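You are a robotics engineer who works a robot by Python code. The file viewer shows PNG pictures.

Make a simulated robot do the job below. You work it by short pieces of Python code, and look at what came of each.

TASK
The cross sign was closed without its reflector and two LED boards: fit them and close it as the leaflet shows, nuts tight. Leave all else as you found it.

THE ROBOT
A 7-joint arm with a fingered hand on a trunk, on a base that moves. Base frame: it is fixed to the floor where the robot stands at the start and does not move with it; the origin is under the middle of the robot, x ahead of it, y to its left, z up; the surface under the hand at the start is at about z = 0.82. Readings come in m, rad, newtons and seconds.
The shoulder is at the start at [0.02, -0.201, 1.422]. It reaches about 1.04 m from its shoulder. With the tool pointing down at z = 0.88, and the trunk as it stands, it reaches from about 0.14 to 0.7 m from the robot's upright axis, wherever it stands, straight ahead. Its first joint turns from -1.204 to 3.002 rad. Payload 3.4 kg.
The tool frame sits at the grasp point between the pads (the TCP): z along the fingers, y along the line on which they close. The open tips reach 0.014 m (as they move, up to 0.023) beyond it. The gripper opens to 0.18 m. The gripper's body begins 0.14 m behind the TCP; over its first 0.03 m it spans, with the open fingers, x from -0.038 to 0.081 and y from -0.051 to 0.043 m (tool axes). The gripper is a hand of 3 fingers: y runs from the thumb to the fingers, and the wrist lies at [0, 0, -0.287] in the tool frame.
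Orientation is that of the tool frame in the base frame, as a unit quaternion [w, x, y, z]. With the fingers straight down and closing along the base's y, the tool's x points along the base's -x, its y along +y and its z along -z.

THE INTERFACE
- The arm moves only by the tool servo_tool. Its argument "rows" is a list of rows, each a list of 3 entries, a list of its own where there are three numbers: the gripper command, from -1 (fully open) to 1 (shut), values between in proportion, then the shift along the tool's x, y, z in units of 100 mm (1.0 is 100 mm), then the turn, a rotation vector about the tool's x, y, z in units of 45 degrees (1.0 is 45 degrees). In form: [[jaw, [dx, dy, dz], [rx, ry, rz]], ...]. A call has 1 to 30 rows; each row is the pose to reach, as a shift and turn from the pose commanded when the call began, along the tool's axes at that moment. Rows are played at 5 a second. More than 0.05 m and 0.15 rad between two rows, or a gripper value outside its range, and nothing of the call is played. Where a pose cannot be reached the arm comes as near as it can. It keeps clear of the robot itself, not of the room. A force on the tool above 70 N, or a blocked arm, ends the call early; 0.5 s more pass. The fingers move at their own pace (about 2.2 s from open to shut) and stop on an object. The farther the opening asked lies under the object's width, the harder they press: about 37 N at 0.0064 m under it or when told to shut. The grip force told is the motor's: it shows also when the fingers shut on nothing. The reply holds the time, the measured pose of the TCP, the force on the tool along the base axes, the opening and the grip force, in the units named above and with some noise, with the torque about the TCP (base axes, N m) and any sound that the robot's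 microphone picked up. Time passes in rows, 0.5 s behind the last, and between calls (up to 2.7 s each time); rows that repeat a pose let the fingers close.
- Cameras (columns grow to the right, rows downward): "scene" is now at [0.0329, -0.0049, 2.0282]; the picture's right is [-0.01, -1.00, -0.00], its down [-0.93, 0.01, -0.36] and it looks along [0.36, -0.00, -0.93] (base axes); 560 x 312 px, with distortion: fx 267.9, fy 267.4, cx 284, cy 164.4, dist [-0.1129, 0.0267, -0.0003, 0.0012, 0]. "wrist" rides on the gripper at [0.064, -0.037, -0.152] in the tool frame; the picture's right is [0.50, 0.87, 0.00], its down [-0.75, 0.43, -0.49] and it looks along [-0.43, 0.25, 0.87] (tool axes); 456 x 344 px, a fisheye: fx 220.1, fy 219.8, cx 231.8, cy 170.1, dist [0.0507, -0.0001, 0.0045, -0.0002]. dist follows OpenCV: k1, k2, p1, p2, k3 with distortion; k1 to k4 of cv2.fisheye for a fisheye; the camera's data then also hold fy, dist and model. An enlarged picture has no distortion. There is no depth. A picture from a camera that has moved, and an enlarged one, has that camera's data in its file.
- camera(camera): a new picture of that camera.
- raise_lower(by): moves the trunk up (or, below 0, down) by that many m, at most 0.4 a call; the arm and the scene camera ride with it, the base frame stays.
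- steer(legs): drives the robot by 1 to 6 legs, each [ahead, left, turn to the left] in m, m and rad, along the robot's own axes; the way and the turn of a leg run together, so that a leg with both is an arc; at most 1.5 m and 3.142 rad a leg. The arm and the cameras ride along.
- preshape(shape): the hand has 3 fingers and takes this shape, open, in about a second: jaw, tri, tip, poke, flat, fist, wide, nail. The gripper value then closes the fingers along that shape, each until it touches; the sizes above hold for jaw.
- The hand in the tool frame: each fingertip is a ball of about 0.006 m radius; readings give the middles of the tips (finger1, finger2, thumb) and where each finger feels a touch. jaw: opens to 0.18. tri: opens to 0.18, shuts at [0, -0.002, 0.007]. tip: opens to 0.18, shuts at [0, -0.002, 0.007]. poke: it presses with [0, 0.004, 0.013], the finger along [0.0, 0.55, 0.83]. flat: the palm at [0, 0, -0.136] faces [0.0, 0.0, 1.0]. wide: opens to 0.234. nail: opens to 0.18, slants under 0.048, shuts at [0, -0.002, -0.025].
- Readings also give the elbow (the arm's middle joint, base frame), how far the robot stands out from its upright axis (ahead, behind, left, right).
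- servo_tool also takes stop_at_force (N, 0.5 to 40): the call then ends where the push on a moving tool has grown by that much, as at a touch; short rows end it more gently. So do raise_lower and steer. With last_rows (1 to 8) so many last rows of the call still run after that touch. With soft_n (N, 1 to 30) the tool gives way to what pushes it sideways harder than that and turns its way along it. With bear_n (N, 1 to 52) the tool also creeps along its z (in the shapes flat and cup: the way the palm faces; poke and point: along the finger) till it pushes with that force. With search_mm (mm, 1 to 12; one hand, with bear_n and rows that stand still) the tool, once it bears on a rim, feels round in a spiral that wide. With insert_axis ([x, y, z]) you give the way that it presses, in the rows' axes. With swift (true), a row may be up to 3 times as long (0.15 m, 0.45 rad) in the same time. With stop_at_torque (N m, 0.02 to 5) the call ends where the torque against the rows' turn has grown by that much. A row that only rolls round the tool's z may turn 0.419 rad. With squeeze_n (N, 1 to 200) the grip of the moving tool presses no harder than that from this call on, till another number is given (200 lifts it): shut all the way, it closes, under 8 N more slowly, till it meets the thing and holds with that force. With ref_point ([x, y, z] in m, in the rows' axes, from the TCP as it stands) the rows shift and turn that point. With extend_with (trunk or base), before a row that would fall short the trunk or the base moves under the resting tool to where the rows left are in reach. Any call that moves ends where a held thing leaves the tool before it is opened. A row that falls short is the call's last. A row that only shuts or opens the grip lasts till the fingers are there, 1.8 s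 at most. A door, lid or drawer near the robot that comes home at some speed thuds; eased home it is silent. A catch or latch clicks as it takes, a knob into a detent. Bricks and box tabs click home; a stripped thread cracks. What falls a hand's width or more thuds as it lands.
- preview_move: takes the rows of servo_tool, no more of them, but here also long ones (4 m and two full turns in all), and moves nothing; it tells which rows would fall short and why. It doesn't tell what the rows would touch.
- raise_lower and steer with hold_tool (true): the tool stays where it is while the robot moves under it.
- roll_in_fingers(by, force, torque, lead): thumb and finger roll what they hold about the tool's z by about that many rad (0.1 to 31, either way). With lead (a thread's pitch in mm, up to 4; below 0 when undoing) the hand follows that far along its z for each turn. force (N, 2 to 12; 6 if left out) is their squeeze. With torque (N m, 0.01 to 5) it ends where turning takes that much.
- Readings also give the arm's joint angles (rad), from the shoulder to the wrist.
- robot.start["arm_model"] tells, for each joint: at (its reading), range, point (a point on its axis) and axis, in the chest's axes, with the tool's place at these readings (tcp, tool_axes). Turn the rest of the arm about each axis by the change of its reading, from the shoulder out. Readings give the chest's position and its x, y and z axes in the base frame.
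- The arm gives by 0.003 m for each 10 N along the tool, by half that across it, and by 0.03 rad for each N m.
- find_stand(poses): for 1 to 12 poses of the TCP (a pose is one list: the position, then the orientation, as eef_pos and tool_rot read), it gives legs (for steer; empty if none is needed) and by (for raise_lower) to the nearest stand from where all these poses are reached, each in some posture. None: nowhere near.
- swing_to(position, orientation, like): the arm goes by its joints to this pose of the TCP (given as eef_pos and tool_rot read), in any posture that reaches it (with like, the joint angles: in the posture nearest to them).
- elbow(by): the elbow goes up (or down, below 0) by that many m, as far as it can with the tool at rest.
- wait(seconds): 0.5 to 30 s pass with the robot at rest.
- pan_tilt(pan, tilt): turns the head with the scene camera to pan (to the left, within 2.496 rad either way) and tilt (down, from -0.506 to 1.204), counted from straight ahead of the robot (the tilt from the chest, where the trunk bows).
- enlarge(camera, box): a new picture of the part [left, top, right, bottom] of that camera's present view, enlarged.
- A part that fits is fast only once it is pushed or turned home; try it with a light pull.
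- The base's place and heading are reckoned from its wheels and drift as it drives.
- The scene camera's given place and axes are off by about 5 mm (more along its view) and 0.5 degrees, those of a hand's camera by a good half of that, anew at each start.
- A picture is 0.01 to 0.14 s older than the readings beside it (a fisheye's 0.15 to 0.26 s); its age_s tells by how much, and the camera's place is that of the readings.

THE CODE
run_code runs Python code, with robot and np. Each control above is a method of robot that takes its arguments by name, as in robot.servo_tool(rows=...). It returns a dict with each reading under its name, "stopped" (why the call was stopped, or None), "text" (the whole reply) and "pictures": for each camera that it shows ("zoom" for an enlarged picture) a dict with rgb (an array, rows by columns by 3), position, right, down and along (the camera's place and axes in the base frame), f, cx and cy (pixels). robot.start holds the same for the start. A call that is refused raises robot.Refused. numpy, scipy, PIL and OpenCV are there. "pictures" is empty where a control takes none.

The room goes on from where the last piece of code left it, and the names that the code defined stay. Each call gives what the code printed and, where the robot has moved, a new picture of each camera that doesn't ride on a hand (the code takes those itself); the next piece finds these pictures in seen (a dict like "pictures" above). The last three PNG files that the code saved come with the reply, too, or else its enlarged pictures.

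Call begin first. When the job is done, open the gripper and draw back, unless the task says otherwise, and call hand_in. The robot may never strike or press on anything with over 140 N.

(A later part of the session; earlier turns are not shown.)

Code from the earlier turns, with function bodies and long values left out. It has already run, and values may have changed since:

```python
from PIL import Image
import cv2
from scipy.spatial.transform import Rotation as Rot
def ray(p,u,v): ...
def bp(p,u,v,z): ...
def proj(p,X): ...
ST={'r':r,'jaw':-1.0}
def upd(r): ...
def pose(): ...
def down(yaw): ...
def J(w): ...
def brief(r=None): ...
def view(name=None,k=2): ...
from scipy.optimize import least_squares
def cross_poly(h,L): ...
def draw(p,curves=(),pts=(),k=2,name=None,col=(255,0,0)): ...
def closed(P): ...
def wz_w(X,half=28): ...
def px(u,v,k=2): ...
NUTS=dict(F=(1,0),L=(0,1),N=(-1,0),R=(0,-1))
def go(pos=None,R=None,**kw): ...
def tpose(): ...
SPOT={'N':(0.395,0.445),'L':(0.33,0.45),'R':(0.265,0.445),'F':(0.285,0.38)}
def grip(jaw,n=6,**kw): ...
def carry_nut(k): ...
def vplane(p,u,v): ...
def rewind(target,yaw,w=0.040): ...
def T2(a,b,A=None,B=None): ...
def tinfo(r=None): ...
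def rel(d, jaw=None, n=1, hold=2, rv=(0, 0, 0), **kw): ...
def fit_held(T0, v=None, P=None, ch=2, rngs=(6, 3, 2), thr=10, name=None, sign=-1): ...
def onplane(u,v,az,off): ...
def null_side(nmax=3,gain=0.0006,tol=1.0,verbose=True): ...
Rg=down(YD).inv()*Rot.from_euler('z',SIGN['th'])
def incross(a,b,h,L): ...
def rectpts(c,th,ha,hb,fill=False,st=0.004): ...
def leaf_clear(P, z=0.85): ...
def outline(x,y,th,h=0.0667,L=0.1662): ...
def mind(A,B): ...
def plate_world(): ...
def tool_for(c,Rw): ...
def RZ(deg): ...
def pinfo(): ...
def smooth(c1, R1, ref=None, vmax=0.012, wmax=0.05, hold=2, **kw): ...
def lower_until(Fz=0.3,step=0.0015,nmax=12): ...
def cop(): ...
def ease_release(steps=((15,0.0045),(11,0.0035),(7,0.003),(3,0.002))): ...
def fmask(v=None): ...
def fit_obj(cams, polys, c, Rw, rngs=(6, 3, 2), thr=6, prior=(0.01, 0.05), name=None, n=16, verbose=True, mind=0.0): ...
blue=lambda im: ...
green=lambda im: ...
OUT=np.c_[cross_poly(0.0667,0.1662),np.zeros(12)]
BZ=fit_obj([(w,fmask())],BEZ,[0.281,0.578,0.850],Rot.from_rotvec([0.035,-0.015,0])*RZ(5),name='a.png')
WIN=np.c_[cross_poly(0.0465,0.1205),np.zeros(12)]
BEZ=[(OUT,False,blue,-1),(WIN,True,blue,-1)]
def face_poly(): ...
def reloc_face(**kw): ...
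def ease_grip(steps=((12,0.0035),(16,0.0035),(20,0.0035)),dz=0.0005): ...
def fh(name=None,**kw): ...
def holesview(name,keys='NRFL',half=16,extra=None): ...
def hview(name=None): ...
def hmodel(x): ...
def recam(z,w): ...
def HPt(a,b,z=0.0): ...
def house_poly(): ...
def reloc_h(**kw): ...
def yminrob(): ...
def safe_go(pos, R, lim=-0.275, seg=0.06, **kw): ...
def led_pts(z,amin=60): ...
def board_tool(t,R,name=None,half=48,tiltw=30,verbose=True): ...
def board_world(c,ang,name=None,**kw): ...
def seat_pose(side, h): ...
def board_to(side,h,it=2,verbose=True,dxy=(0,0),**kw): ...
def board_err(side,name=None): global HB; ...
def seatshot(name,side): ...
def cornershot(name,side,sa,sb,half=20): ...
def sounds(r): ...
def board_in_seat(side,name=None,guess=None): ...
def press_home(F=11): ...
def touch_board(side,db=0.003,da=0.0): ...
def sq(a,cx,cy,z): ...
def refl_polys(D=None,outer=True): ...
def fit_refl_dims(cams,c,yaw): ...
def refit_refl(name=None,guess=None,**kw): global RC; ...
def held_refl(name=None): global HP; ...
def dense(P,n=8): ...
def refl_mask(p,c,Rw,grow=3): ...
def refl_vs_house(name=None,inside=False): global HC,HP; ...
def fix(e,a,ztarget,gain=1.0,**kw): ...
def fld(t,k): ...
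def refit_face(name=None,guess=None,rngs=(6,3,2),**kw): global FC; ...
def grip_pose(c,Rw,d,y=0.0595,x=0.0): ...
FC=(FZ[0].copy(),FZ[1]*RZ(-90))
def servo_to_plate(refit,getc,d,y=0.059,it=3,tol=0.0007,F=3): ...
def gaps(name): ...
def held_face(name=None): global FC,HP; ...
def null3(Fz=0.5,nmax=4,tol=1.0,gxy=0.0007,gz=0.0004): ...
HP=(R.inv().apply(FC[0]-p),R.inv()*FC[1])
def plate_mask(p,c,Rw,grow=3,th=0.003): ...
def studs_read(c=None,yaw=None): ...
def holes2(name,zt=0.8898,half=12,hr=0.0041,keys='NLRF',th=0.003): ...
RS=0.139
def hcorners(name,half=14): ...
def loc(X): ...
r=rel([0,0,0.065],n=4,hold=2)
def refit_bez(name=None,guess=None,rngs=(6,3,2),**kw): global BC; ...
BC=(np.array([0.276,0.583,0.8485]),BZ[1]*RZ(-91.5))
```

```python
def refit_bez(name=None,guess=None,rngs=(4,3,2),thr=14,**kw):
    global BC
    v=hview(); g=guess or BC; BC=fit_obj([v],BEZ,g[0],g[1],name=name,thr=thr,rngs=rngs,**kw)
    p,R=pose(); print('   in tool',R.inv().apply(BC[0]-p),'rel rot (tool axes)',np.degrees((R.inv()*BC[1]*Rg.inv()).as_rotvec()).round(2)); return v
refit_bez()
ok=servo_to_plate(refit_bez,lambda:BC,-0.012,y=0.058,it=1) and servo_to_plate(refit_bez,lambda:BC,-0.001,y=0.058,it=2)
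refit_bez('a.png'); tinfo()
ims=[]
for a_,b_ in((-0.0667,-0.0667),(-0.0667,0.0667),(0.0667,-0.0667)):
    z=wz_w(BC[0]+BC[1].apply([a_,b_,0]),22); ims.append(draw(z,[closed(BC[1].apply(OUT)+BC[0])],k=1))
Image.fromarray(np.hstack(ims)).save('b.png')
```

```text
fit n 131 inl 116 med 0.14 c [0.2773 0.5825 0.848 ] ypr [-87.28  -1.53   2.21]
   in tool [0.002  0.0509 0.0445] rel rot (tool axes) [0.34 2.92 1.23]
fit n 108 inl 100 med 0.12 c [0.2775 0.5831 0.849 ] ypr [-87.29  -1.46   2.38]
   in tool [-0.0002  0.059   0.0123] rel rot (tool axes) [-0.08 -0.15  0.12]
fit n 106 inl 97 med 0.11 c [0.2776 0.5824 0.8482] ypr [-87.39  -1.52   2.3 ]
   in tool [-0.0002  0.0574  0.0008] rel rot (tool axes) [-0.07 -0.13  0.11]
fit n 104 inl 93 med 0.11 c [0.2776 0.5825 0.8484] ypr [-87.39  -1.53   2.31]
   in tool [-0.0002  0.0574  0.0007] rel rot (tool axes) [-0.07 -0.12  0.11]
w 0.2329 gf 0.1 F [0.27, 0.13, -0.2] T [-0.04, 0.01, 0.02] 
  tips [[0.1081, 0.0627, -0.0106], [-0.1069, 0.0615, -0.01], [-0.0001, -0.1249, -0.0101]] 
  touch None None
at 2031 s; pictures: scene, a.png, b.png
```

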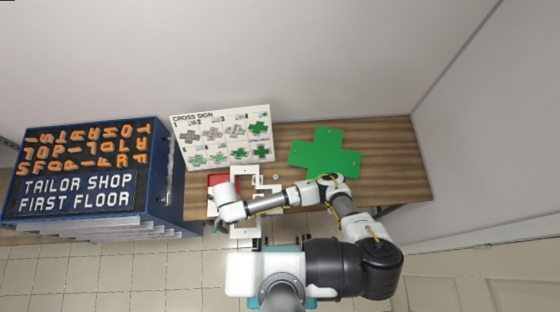

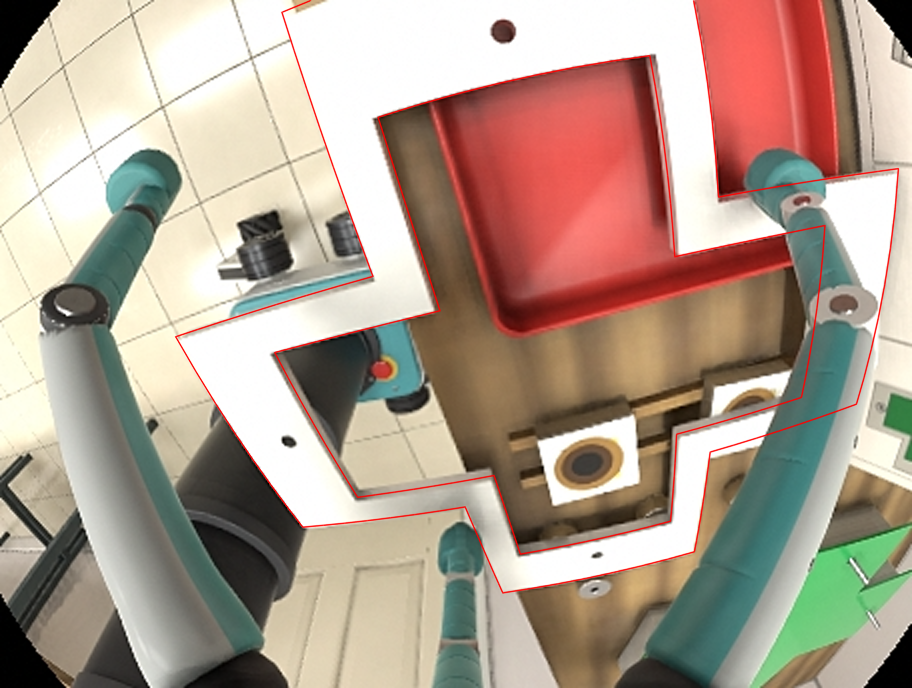

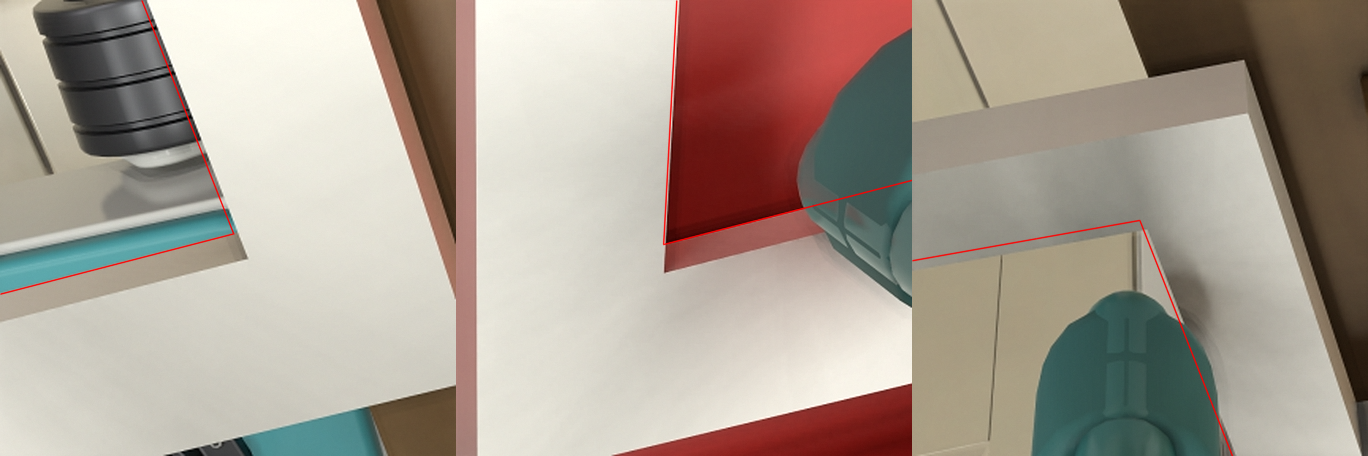

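```python
FEAT=[(-0.0667,-0.0667),(-0.0667,0.0667),(0.0667,-0.0667),(-0.139,0),(0,-0.139),(0.139,0),(0.0667,0.0667),(0.1662,0.0667)]
FZs=[wz_w(BC[0]+BC[1].apply([a_,b_,0]),12) for a_,b_ in FEAT]
ims=[draw(z,[],[BC[0]+BC[1].apply([a_,b_,0])],k=1) for z,(a_,b_) in zip(FZs,FEAT)]
ims=[cv2.resize(i,(300,300),interpolation=cv2.INTER_AREA) for i in ims]
Image.fromarray(np.vstack([np.hstack(ims[:4]),np.hstack(ims[4:])])).save('a.png'); print(FZs[0]['rgb'].shape)
```

```text
(456, 456, 3)
at 2031 s; pictures: a.png
```

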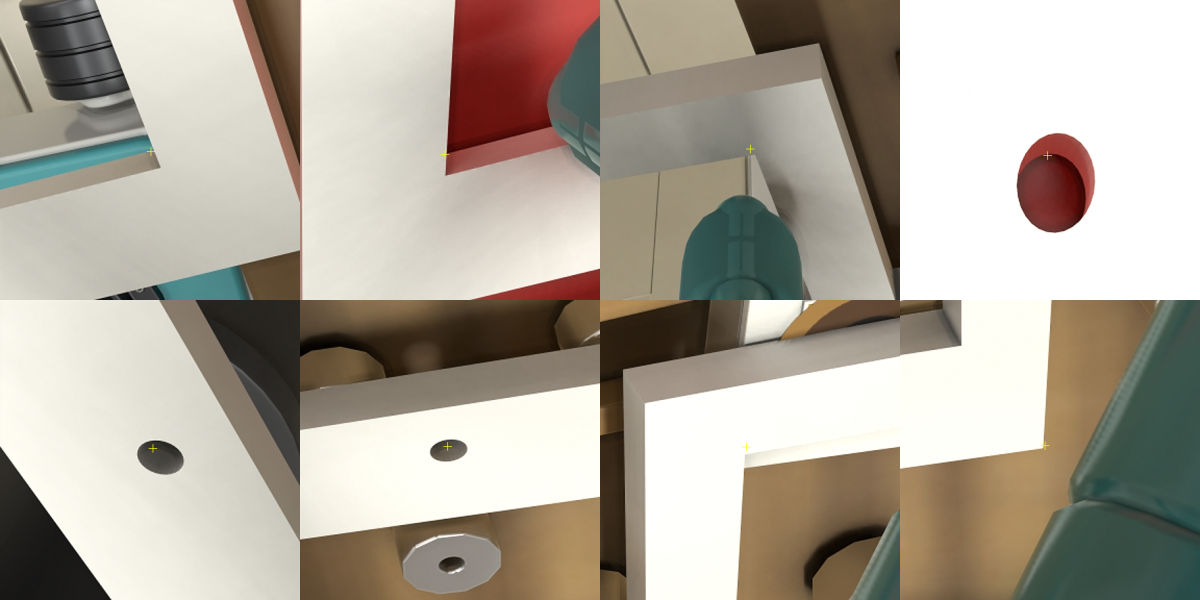

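```python
picks=[(160,167),(146,175),(151,154),(156,183),(160,157),(149,150),(145,154),(143,148)]
def pnp(cams,uvs,Xs,c,Rw):
    f=lambda x:np.concatenate([(proj(z,(Rot.from_rotvec(x[3:])*Rw).apply(X)+c+x[:3])[0]-uv) for z,uv,X in zip(cams,uvs,Xs)])
    s=least_squares(f,np.zeros(6),x_scale=1e-3); print('res',s.fun.round(1)); return c+s.x[:3],Rot.from_rotvec(s.x[3:])*Rw
BC=pnp(FZs,[(np.array(q)+0.5)*456/300-0.5 for q in picks],[np.r_[f,0] for f in FEAT],*BC); print(BC[0],BC[1].as_euler('zyx',degrees=True))
def bez_fit(v,c,Rw,name=None,rngs=(2,1.5,1.5)):
    # all top edges, narrow search, on a channel that is flat below the walls' grey
    fn=lambda im:np.clip(im.min(2),150,255)
    return fit_obj([v],[(OUT,False,fn,-1),(WIN,True,fn,-1)],c,Rw,rngs=rngs,thr=10,mind=-1,name=name)
v=hview(); c2,R2=bez_fit(v,*BC,name='a.png')
```

```text
res [-1.7 -0.8  0.5 -1.2  4.2  1.   0.1  0.8  0.1 -0.2 -2.1 -0.4 -0.4  0.7 -0.6  0.4]
[0.278  0.5799 0.8481] [-87.446   -1.5038   2.5134]
fit n 124 inl 102 med 0.11 c [0.2776 0.5802 0.8476] ypr [-87.44  -1.57   2.56]
at 2032 s; pictures: scene, a.png
```

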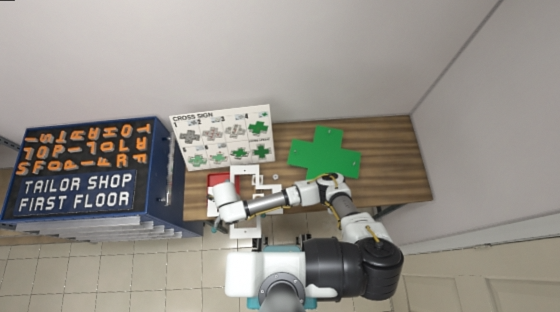

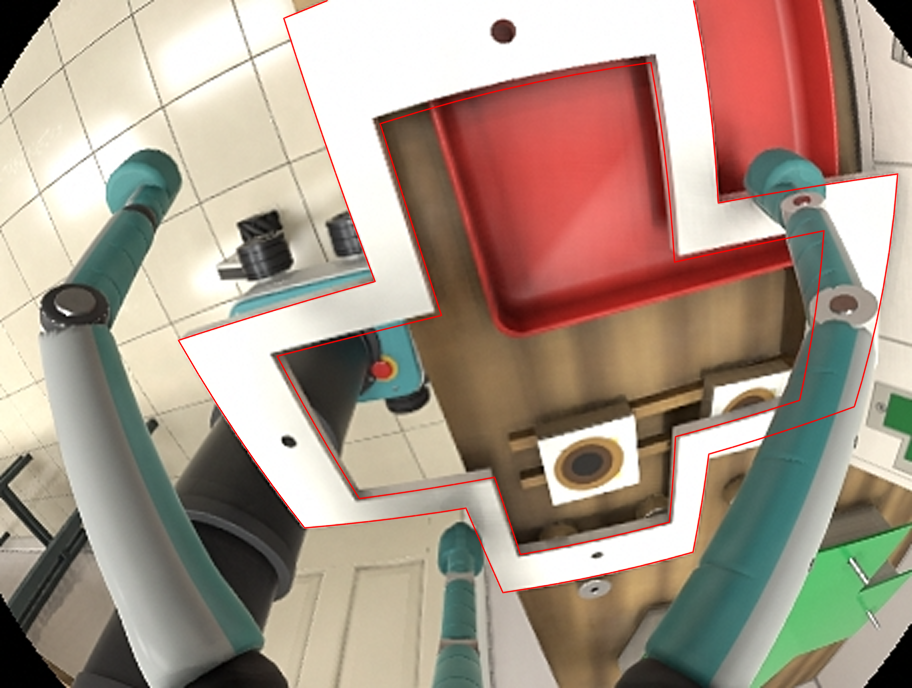

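```python
c,Rw=BC; nz=Rw.apply([0,0,1])
def onplane(z,u,v,c,Rw):
    n=Rw.apply([0,0,1]); d=ray(z,u,v); X=z['position']+d*((c-z['position'])@n)/(d@n); return Rw.inv().apply(X-c)
s_=456/300
print(onplane(FZs[2],221*s_,79*s_,c,Rw),onplane(FZs[6],45*s_,103*s_,c,Rw),onplane(FZs[7],61*s_,45*s_,c,Rw),onplane(v[0],*px(376,119),c,Rw),onplane(v[0],*px(654,55),c,Rw),onplane(v[0],*px(272,353),c,Rw))
```

```text
[ 0.049  -0.0487 -0.    ] [ 0.0487  0.0488 -0.    ] [ 0.1231  0.0487 -0.    ] [-0.1225 -0.0475 -0.    ] [-0.123   0.0477 -0.    ] [-0.0488 -0.122   0.    ]
at 2032 s; pictures: none, as the robot has not moved
```

```python
WIN=np.c_[cross_poly(0.0485,0.1228),np.zeros(12)]
BEZ=[(OUT,False,blue,-1),(WIN,True,blue,-1)]
refit_bez(rngs=(3,2,2))
ok=servo_to_plate(refit_bez,lambda:BC,0.002,y=0.058,it=1) and servo_to_plate(refit_bez,lambda:BC,0.012,y=0.058,it=3)
tinfo()
if ok:
    for jw in(-0.92,-0.88,-0.84,-0.81):
        r=grip(jw,4,squeeze_n=8); print(jw,end=' '); tinfo()
        if r['gripper_force']>5: break
    if r['gripper_force']>5:
        p,R=pose(); yv=R.apply([0,1,0])
        rel(yv*0.003+[0,0,0.0005],n=2,hold=3,jaw=-0.7); tinfo()
        r=rel(yv*0.003+[0,0,0.001],n=3,hold=4,squeeze_n=12,jaw=1.0); tinfo()
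    refit_bez('a.png',rngs=(5,3,2))
```

```text
fit n 104 inl 102 med 0.06 c [0.2776 0.5805 0.8479] ypr [-87.45  -1.52   2.56]
   in tool [-0.0018  0.0588  0.0011] rel rot (tool axes) [0.11 0.07 0.18]
fit n 106 inl 105 med 0.07 c [0.2781 0.5805 0.8489] ypr [-87.35  -1.48   2.61]
   in tool [ 0.0002  0.0582 -0.0019] rel rot (tool axes) [ 0.07  0.03 -0.33]
fit n 99 inl 99 med 0.06 c [0.2776 0.5812 0.8482] ypr [-87.35  -1.57   2.53]
   in tool [ 0.      0.0587 -0.0114] rel rot (tool axes) [-0.06  0.03  0.18]
fit n 99 inl 99 med 0.07 c [0.2782 0.5804 0.8483] ypr [-87.38  -1.54   2.54]
   in tool [ 0.      0.0578 -0.0119] rel rot (tool axes) [-0.04  0.02  0.21]
w 0.2333 gf 0.1 F [-0.12, 0.42, 0.37] T [-0.04, -0.01, 0.0] 
  tips [[0.1081, 0.0627, -0.0106], [-0.1077, 0.0621, -0.0104], [-0.0001, -0.1249, -0.0101]] 
  touch None None
-0.92 w 0.2249 gf 0.0 F [-0.12, 0.16, -0.28] T [0.09, 0.03, -0.03] 
  tips [[0.1036, 0.0603, -0.0083], [-0.1032, 0.0603, -0.0073], [0.0003, -0.118, -0.0068]] 
  touch [[0.0991, 0.0601, -0.013], [-0.0995, 0.0601, -0.0126], None] None
-0.88 w 0.2207 gf 0.0 F [-0.43, -0.06, 0.49] T [-0.04, -0.1, -0.07] 
  tips [[0.1016, 0.0597, -0.007], [-0.1033, 0.0589, -0.0087], [-0.0001, -0.116, -0.0057]] 
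  touch [[0.0979, 0.0581, -0.0126], [-0.0983, 0.0578, -0.0128], None] None
-0.84 w 0.2181 gf 7.8 F [0.63, -0.64, 2.38] T [-0.1, -0.17, -0.03] 
  tips [[0.1015, 0.0554, -0.0062], [-0.1015, 0.0547, -0.0064], [0.0004, -0.1045, -0.0011]] 
  touch [[0.0976, 0.0543, -0.0124], [-0.0981, 0.0555, -0.0116], None] None
w 0.2191 gf 7.7 F [-0.01, 0.73, 2.36] T [-0.05, -0.14, -0.03] 
  tips [[0.1025, 0.0531, -0.0057], [-0.102, 0.0541, -0.0066], [0.0004, -0.1045, -0.0011]] 
  touch [[0.0977, 0.0534, -0.0112], [-0.0979, 0.0534, -0.0114], None] None
w 0.1863 gf 11.9 F [-1.17, 0.57, 2.38] T [-0.04, -0.16, -0.01] 
  tips [[0.101, 0.0509, -0.0046], [-0.1014, 0.0511, -0.0062], [-0.0003, -0.0981, 0.0006]] 
  touch [[0.0966, 0.0517, -0.0115], [-0.0981, 0.051, -0.0109], None] None
fit n 88 inl 88 med 0.07 c [0.2782 0.5823 0.848 ] ypr [-87.27  -1.4    2.53]
   in tool [-0.      0.0502 -0.0103] rel rot (tool axes) [ 0.21 -0.14  0.21]
at 2047 s; pictures: scene, a.png
```

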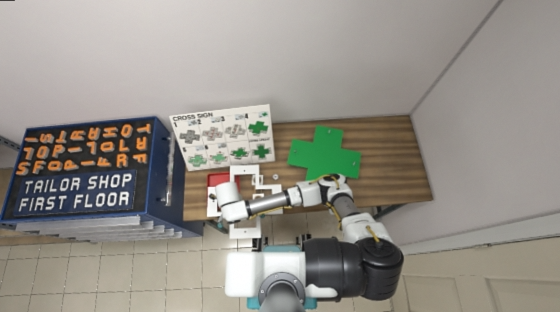

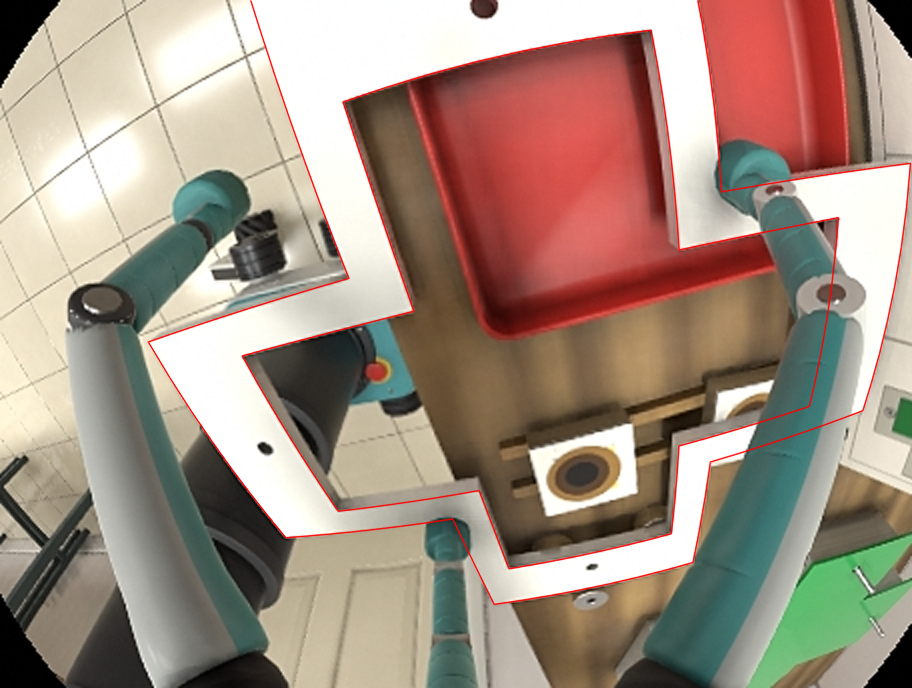

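```python
def held_bez(name=None):
    global HP,BC
    v=hview(); p,R=pose()
    BC=fit_obj([v],BEZ,p+R.apply(HP[0]),R*HP[1],name=name,thr=14,rngs=(5,3,2),verbose=False)
    HP=(R.inv().apply(BC[0]-p),R.inv()*BC[1]); r=ST['r']
    print('held',HP[0],'rel',np.degrees((HP[1]*Rg.inv()).as_rotvec()).round(2),'| world',BC[0],BC[1].as_euler('zyx',degrees=True).round(2),'F',r['mean force'],'w',r['width'],r['gripper_force'],r.get('touch')); return v
Rb=BC[1]
for n_ in(16,20):
    p,R=pose(); yv=R.apply([0,1,0])
    r=rel(yv*0.003+[0,0,0.0012],n=3,hold=4,squeeze_n=n_,jaw=1.0); tinfo()
null_side(tol=0.9); refit_bez(rngs=(5,3,2))
p,R=pose(); HP=(R.inv().apply(BC[0]-p),R.inv()*BC[1])
for i in range(2):
    r=rel([0,0,0.0025],n=2,hold=3); print(r['eef_pos'],r['mean force'],r['width'],r['gripper_force'],r.get('touch'),sounds(r))
held_bez()
for dz in(0.004,0.006,0.006):
    r=smooth(BC[0]+[0,0,dz],Rb,HP,vmax=0.003,wmax=0.015); held_bez('a.png')
```

```text
w 0.1842 gf 16.1 F [-0.27, 0.77, 1.3] T [-0.02, -0.1, -0.02] 
  tips [[0.1014, 0.0466, -0.0037], [-0.1006, 0.0483, -0.0051], [0.0, -0.0915, 0.0037]] 
  touch [[0.0971, 0.0477, -0.0101], [-0.0984, 0.0476, -0.01], None] None
w 0.1801 gf 20.1 F [-0.87, 0.68, 1.37] T [-0.04, -0.13, -0.06] 
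  tips [[0.1002, 0.0453, -0.0045], [-0.1012, 0.0445, -0.0043], [-0.0002, -0.0848, 0.0044]] 
  touch [[0.0968, 0.0442, -0.0088], [-0.0982, 0.045, -0.0099], None] None
w 0.1801 gf 19.4 F [-0.32, 0.34, 1.88] T [-0.06, -0.16, -0.02] 
  tips [[0.1002, 0.0453, -0.0045], [-0.1012, 0.0445, -0.0043], [-0.0002, -0.0848, 0.0044]] 
  touch [[0.0976, 0.0458, -0.0094], [-0.098, 0.0445, -0.0098], None] None
   [0.2454, 0.6122, 0.839]
fit n 85 inl 85 med 0.08 c [0.2785 0.5816 0.8478] ypr [-87.33  -1.27   2.47]
   in tool [ 0.      0.045  -0.0092] rel rot (tool axes) [ 0.23 -0.17  0.06]
[0.246, 0.6123, 0.8409] [-0.05, 0.1, -1.68] 0.1804 19.5 [[0.0965, 0.0458, -0.0093], [-0.0977, 0.0454, -0.0101], None] []
[0.2446, 0.6129, 0.8444] [-0.1, -0.01, -1.54] 0.1804 20.3 [[0.0972, 0.0451, -0.0085], [-0.0983, 0.0447, -0.0109], None] []
held [-0.0004  0.0448 -0.0086] rel [ 2.18 -0.36 -0.05] | world [0.2774 0.582  0.8522] [-87.11   0.55   3.9 ] F [0.18, -0.36, -1.94] w 0.1804 20.1 [[0.0973, 0.0439, -0.0085], [-0.0983, 0.045, -0.0102], None]
held [-0.0004  0.0447 -0.0086] rel [ 2.56 -0.36 -0.09] | world [0.278  0.5823 0.857 ] [-87.49  -1.26   2.58] F [-0.1, 0.11, -2.25] w 0.1803 19.8 [[0.0974, 0.0436, -0.0089], [-0.0978, 0.0461, -0.0093], None]
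held [-0.0004  0.0448 -0.0085] rel [ 2.58 -0.38 -0.08] | world [0.2756 0.5816 0.8622] [-87.49  -1.24   2.58] F [-0.14, -0.32, -1.68] w 0.1803 20.1 [[0.0966, 0.0439, -0.0078], [-0.098, 0.0447, -0.0095], None]
held [-0.0004  0.0447 -0.0086] rel [ 2.59 -0.38 -0.08] | world [0.2781 0.5822 0.8684] [-86.88  -1.45   2.32] F [0.23, -0.16, -1.87] w 0.1803 20.2 [[0.0977, 0.0433, -0.0077], [-0.0974, 0.0455, -0.0093], None]
at 2071 s; pictures: scene, a.png
```

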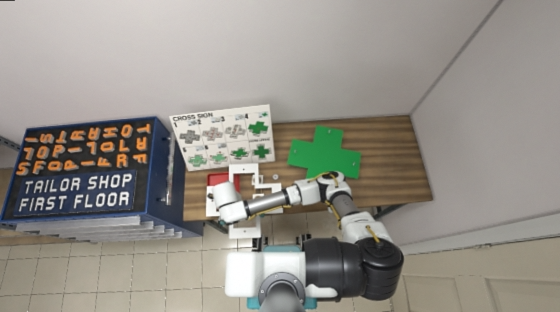

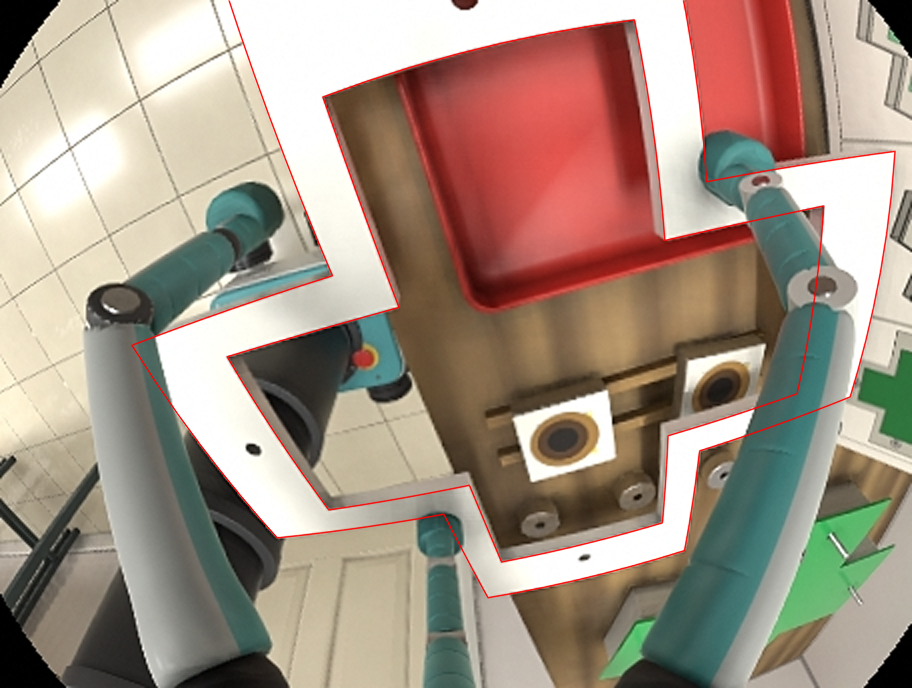

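```python
r=smooth([0.279,0.575,0.93],RZ(-86),HP,vmax=0.01,hold=0)
r=smooth([0.29,0.40,0.93],RZ(-85),HP,hold=1); held_bez()
r=smooth([0.36,0.30,0.93],RZ(-40),HP,hold=1)
CT_=np.array([0.4748,0.2146]); YT=-13.15
r=smooth([*CT_,0.93],RZ(YT),HP,hold=1); held_bez()
r=smooth([*CT_,0.904],RZ(YT),HP,vmax=0.005,hold=2,stop_at_force=2.5); v=held_bez('a.png'); brief()
HZ=holes2('b.png',keys='NRF',half=9,hr=0.0045); HCZ=hcorners('c.png')
```

```text
held [-0.0004  0.0446 -0.0085] rel [ 2.59 -0.38 -0.1 ] | world [0.2912 0.4012 0.9316] [-84.94  -0.4    0.07] F [-0.02, 0.06, -1.7] w 0.1803 19.7 [[0.0969, 0.0438, -0.0087], [-0.0976, 0.0449, -0.0099], None]
held [-0.0005  0.0447 -0.0082] rel [ 2.57 -0.4  -0.12] | world [0.4739 0.2146 0.9299] [-13.19   0.1    0.02] F [0.16, 0.12, -1.88] w 0.1803 20.5 [[0.0961, 0.0436, -0.0083], [-0.0983, 0.0446, -0.0094], None]
held [-0.0005  0.0447 -0.0082] rel [ 2.56 -0.39 -0.11] | world [0.4761 0.214  0.904 ] [-13.19   0.09   0.03] F [0.15, 0.22, -2.37] w 0.1803 20.0 [[0.0962, 0.0442, -0.0078], [-0.0978, 0.0457, -0.0097], None]
t 2097.9 pos [0.4381 0.1913 0.8939] ypr [-58.3  -1.9   1.7] F [0.0, -0.4, -1.7] T [-0.02, 0.08, -0.02] w 0.1803 gf 20.0 stop None
   q [1.154, 0.953, -1.747, 2.03, 1.077, -1.196, 0.628] elbow [0.2088, -0.0801, 1.3131] out [0.574, 0.277, 0.269, 0.577]
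   > mean force: [0.15, 0.22, -2.37]
   > touch: [[0.0962, 0.0442, -0.0078], [-0.0978, 0.0457, -0.0097], -]
at 2104 s; pictures: scene, a.png, b.png, c.png
```

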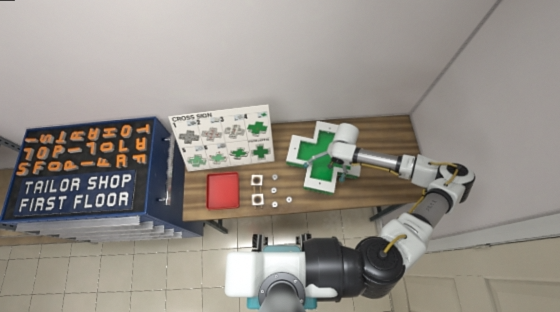

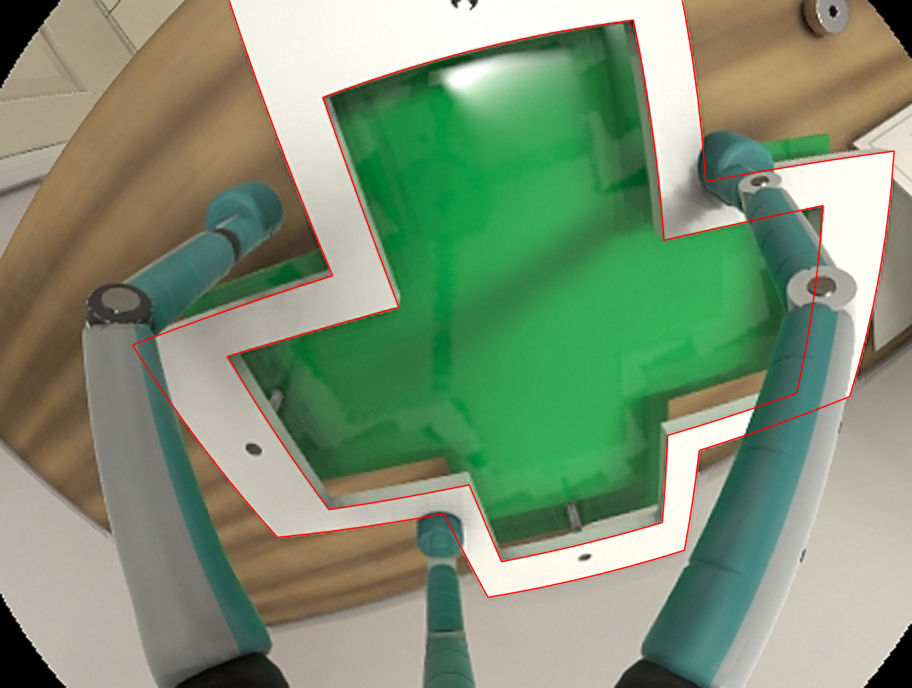

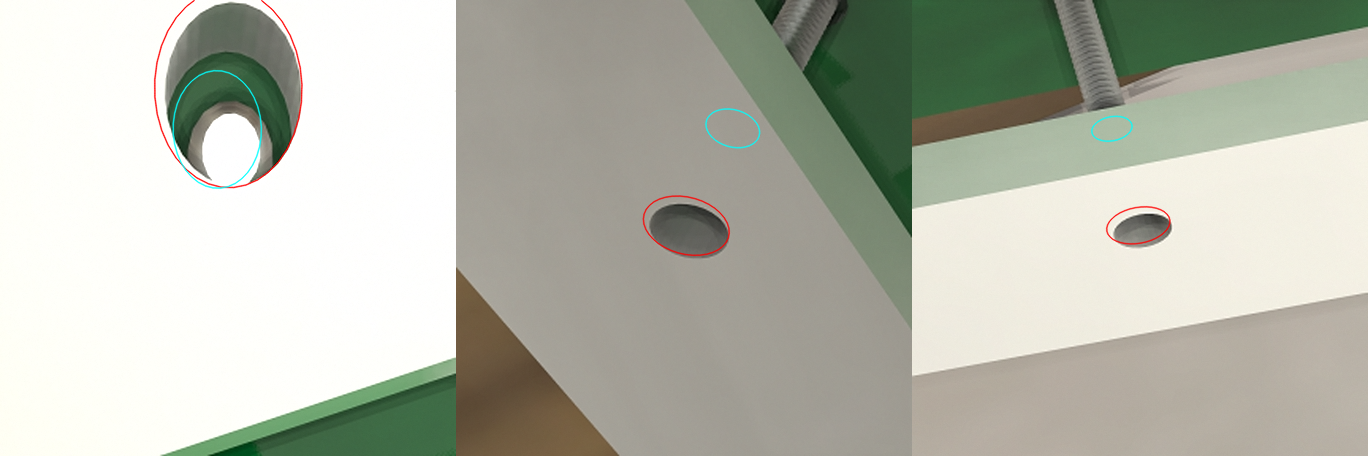

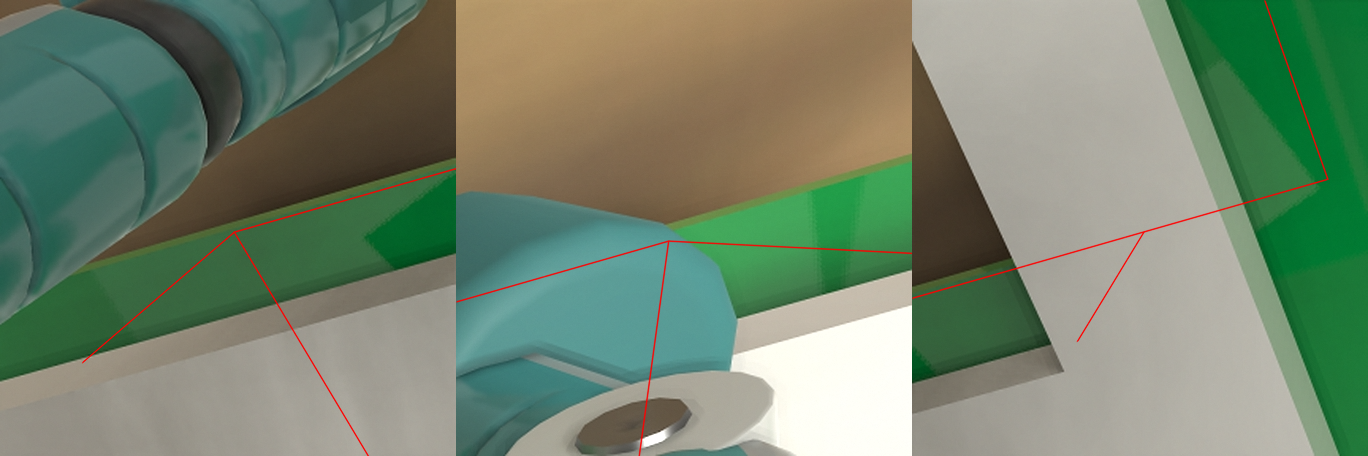

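```python
c,Rw=plate_world()
def stud_err(obs):
    # obs: (key, cam, u, v, z or None); unknown shift a,b and yaw of the studs in the plate frame
    def f(x):
        o=[]
        for k,z,u,v_,zz in obs:
            S=c+Rw.apply(RZ(np.degrees(x[2])).apply(np.r_[RS*np.array(NUTS[k]),0])+[x[0],x[1],0])
            if zz is not None: o+=list((bp(z,u,v_,zz)-S)[:2])
            else:
                d=ray(z,u,v_)[:2]; d/=np.linalg.norm(d); w=(S-z['position'])[:2]; o.append(d[0]*w[1]-d[1]*w[0])
        return np.array(o)*1000
    s=least_squares(f,np.zeros(3),x_scale=1e-3); print('shift mm',s.x[:2]*1000,'yaw',np.degrees(s.x[2]),'res',s.fun.round(2)); return s.x
x=stud_err([('N',HZ['N'],230,153,0.8885),('F',HZ['F'],190,98,None),('R',HZ['R'],338,45,None)])
print('holes',loc(bp(HZ['N'],233,95,c[2])),loc(bp(HZ['R'],233,231,c[2])),loc(bp(HZ['F'],230,230,c[2])))
```

```text
shift mm [0.0073 0.7164] yaw -0.03513688965500173 res [-0.24  0.07  0.23 -0.32]
holes [-138.76    0.27   -0.24] [   0.81 -139.09    0.02] [139.98   0.41   0.24]
at 2104 s; pictures: none, as the robot has not moved
```

```python
r=rel(Rw.apply([-0.0005,0.0004,0])*[1,1,0]+[0,0,-0.004],n=3,hold=2)
held_bez(); HZ=holes2('b.png',keys='NRF',half=9)
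for i in range(5):
    r=rel([0,0,-0.0012],n=1,hold=3); F=r['mean force']; print(plate_world()[0],F,r['ft_torque'],sounds(r))
    if F[2]>-0.9 or r['stopped']: break
held_bez(); HZ=holes2('a.png',keys='NRF',half=9)
```

```text
held [-0.0005  0.0447 -0.0082] rel [ 2.55 -0.4  -0.12] | world [0.4738 0.2153 0.9   ] [-13.04  -0.17   0.02] F [0.13, 0.01, -1.71] w 0.1803 19.6 [[0.0957, 0.0441, -0.0078], [-0.0981, 0.0457, -0.0086], None]
[0.475  0.2148 0.8993] [0.11, 0.21, -1.97] [-0.06, 0.09, 0.04] []
[0.4744 0.215  0.8962] [0.23, 0.09, -1.82] [-0.07, 0.06, 0.0] []
[0.4737 0.2137 0.8971] [0.15, -0.03, -1.98] [-0.08, 0.07, 0.02] []
[0.4749 0.2148 0.8963] [0.05, -0.25, -2.05] [-0.03, 0.08, -0.03] []
[0.4746 0.2145 0.8935] [0.07, 0.15, -2.08] [-0.05, 0.09, 0.0] []
held [-0.0005  0.0447 -0.0082] rel [ 2.54 -0.4  -0.11] | world [0.4746 0.2145 0.8935] [-13.04  -0.18   0.02] F [0.14, -0.01, -2.09] w 0.1803 19.6 [[0.0961, 0.0438, -0.0082], [-0.0982, 0.0451, -0.0091], None]
at 2121 s; pictures: scene, b.png, a.png
```

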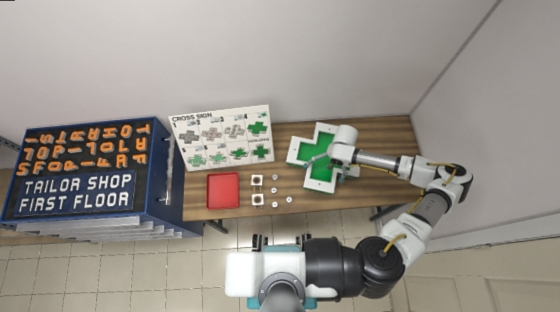

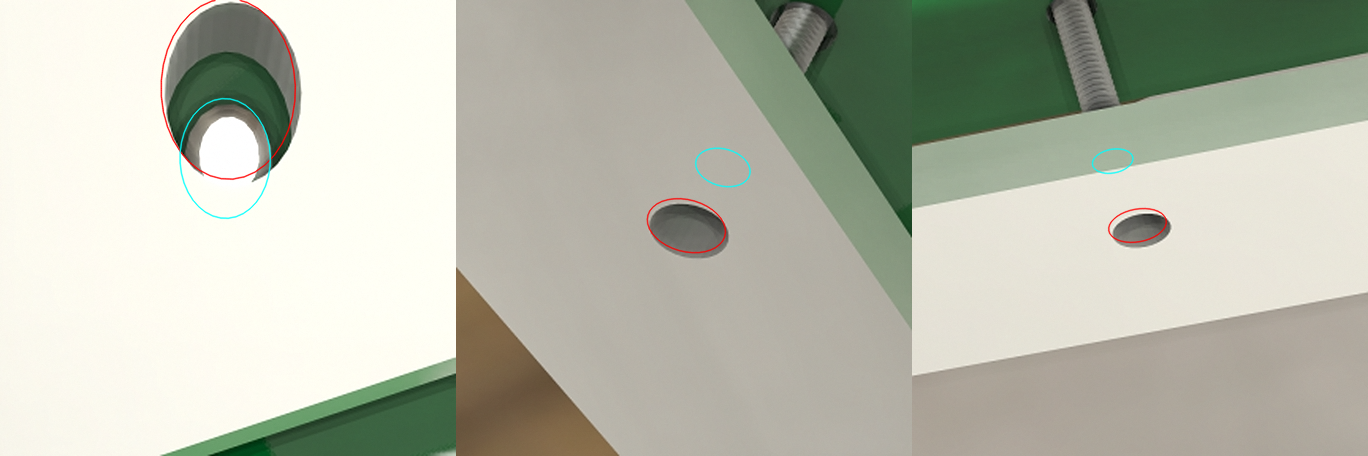

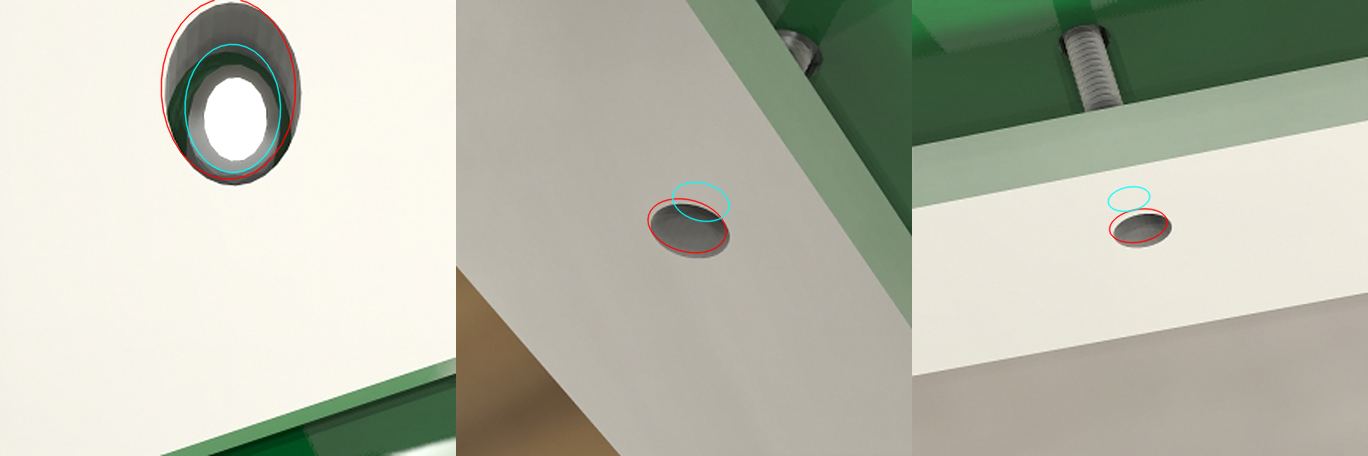

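```python
for i in range(20):
    c,_=plate_world()
    r=rel([0,0,-0.0025 if c[2]>0.880 else -0.0012],n=1,hold=3); F=r['mean force']; print(plate_world()[0],F,r['ft_torque'],sounds(r))
    if F[2]>1.5 or r['stopped']: break
    if np.hypot(*F[:2])>1.2: null_side(tol=0.8,verbose=False)
held_bez('a.png'); tinfo()
```

```text
[0.4746 0.2149 0.8919] [0.15, -0.27, -2.42] [-0.05, 0.08, 0.02] []
[0.4747 0.2147 0.8894] [0.0, 0.01, -2.07] [-0.04, 0.04, 0.04] []
[0.4745 0.2139 0.8855] [0.29, 0.01, -2.33] [-0.08, 0.06, 0.02] []
[0.4743 0.2147 0.8835] [-0.01, 0.11, -1.98] [-0.07, 0.05, 0.0] []
[0.4736 0.2154 0.8827] [-0.19, 0.33, -2.19] [-0.04, 0.07, -0.05] []
[0.4746 0.2141 0.879 ] [-0.1, 0.07, -1.49] [-0.03, 0.09, 0.01] []
[0.4741 0.2152 0.8772] [0.03, 0.24, -2.16] [-0.07, 0.14, 0.0] []
[0.4757 0.2136 0.8764] [0.09, 0.14, -2.33] [-0.05, 0.09, 0.0] []
[0.4757 0.2148 0.8761] [-0.01, -0.21, -2.14] [-0.07, 0.06, -0.02] []
[0.4749 0.2166 0.8749] [-0.1, -0.4, -2.27] [-0.03, 0.08, 0.01] []
[0.4745 0.2152 0.874 ] [-0.1, 0.1, -2.13] [-0.01, 0.05, 0.02] []
[0.474  0.2143 0.8731] [0.12, -0.12, -1.55] [-0.04, 0.05, 0.02] []
[0.4746 0.214  0.8718] [-0.02, -0.17, -2.05] [-0.09, 0.04, -0.04] []
[0.4746 0.2141 0.8716] [0.15, -0.04, -0.69] [-0.01, 0.02, -0.02] []
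[0.4737 0.2145 0.8722] [-0.17, -0.18, 2.06] [0.01, -0.1, 0.01] []
held [-0.0006  0.0447 -0.0086] rel [ 3.11 -0.41 -0.13] | world [0.4738 0.2144 0.8725] [-13.08   0.03  -0.04] F [0.09, -0.41, 3.04] w 0.1804 19.9 [[0.0959, 0.0444, -0.008], [-0.0976, 0.0453, -0.0092], None]
w 0.1804 gf 19.9 F [0.09, -0.41, 3.04] T [0.02, -0.06, -0.03] 
  tips [[0.0991, 0.0445, -0.003], [-0.1011, 0.0452, -0.0058], [-0.0002, -0.0848, 0.0044]] 
  touch [[0.0959, 0.0444, -0.008], [-0.0976, 0.0453, -0.0092], None] None
at 2145 s; pictures: scene, a.png
```

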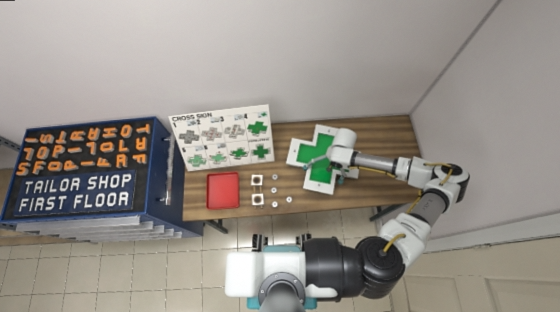

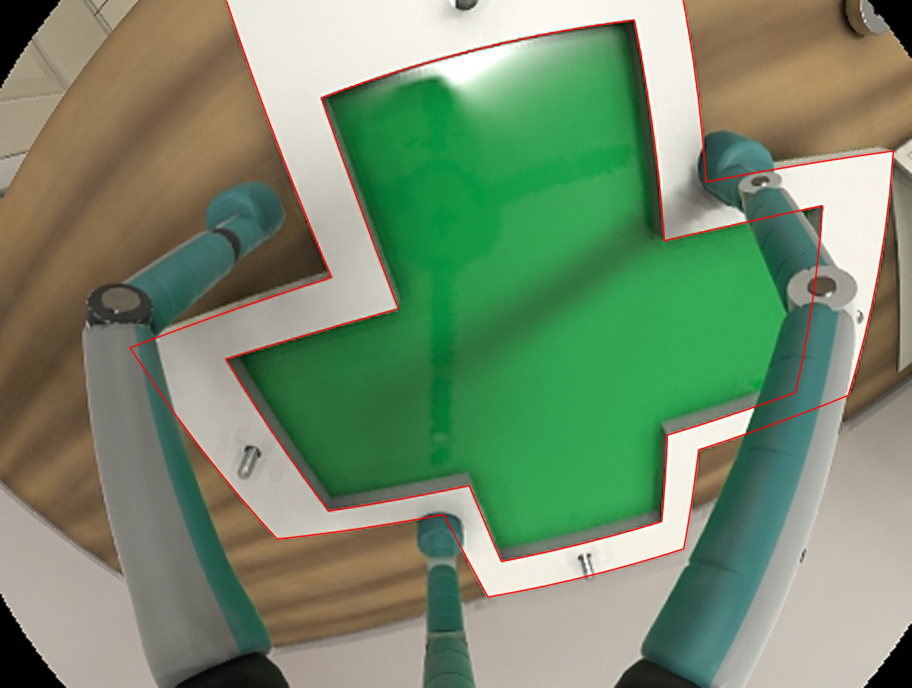

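```python
ease_release()
r=rel([0,0,0.02],n=5,hold=1,stop_at_force=3); print(r['stopped'])
r=rel([0,0,0.06],n=4,hold=2)
refit_bez('a.png'); BS=BC
r=upd(robot.preshape(shape='tip')); ST['jaw']=-1.0
go([0.36,0.36,0.93],down(-90),jaw=J(0.05),quiet=True,it=0); brief()
vN=hview('b.png'); print(SPOT)
```

```text
w 0.1845 gf 15.1 F [1.62, 0.55, 2.85] T [0.07, -0.06, -0.02] 
  tips [[0.099, 0.0462, -0.0033], [-0.1011, 0.0481, -0.0047], [-0.0003, -0.0915, 0.0036]] 
  touch [[0.0964, 0.0464, -0.0093], [-0.0994, 0.0479, -0.0105], None] None
w 0.1857 gf 11.3 F [1.63, 0.72, 2.72] T [-0.01, -0.07, -0.03] 
  tips [[0.0997, 0.0509, -0.0034], [-0.1015, 0.0516, -0.0059], [0.0006, -0.0987, 0.0005]] 
  touch [[0.0963, 0.0501, -0.0093], [-0.0986, 0.0506, -0.0113], None] None
w 0.2184 gf 7.0 F [1.92, 0.47, 1.3] T [0.05, 0.04, -0.01] 
  tips [[0.0995, 0.0535, -0.0052], [-0.1033, 0.0553, -0.0078], [-0.0001, -0.1043, -0.0009]] 
  touch [[0.096, 0.0525, -0.0101], [-0.0995, 0.0542, -0.0112], None] None
w 0.2196 gf 3.0 F [1.01, -0.73, 0.44] T [-0.02, 0.02, -0.06] 
  tips [[0.1009, 0.0553, -0.0073], [-0.1027, 0.0574, -0.0067], [-0.0006, -0.1117, -0.0039]] 
  touch [[0.0968, 0.0558, -0.0105], [-0.0987, 0.0574, -0.0116], None] None
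w 0.2324 gf 0.0 F [-0.1, -0.42, 0.04] T [0.01, 0.01, -0.03] 
  tips [[0.1081, 0.0623, -0.0094], [-0.1067, 0.0616, -0.01], [-0.0003, -0.1231, -0.0097]] 
  touch [None, [-0.1029, 0.0658, -0.0112], None] None
None
fit n 155 inl 154 med 0.06 c [0.4727 0.2149 0.8735] ypr [-13.22   0.2    0.  ]
   in tool [-0.0009  0.0534  0.0688] rel rot (tool axes) [ 2.91 -0.37  0.07]
t 2163.7 pos [0.3599 0.36   0.9278] ypr [-89.8   0.1  -0.1] F [0.8, -0.9, 0.6] T [0.0, -0.01, 0.01] w 0.0497 gf 0.0 stop None
   q [1.114, 0.642, -1.705, 2.199, 1.031, -1.473, 1.6] elbow [0.2775, 0.0125, 1.2683] out [0.44, 0.276, 0.269, 0.481]
   > joints allow a turn about the tool's z of: [1.745, -4.887]
{'N': (0.395, 0.445), 'L': (0.33, 0.45), 'R': (0.265, 0.445), 'F': (0.285, 0.38)}
at 2164 s; pictures: scene, a.png, b.png
```

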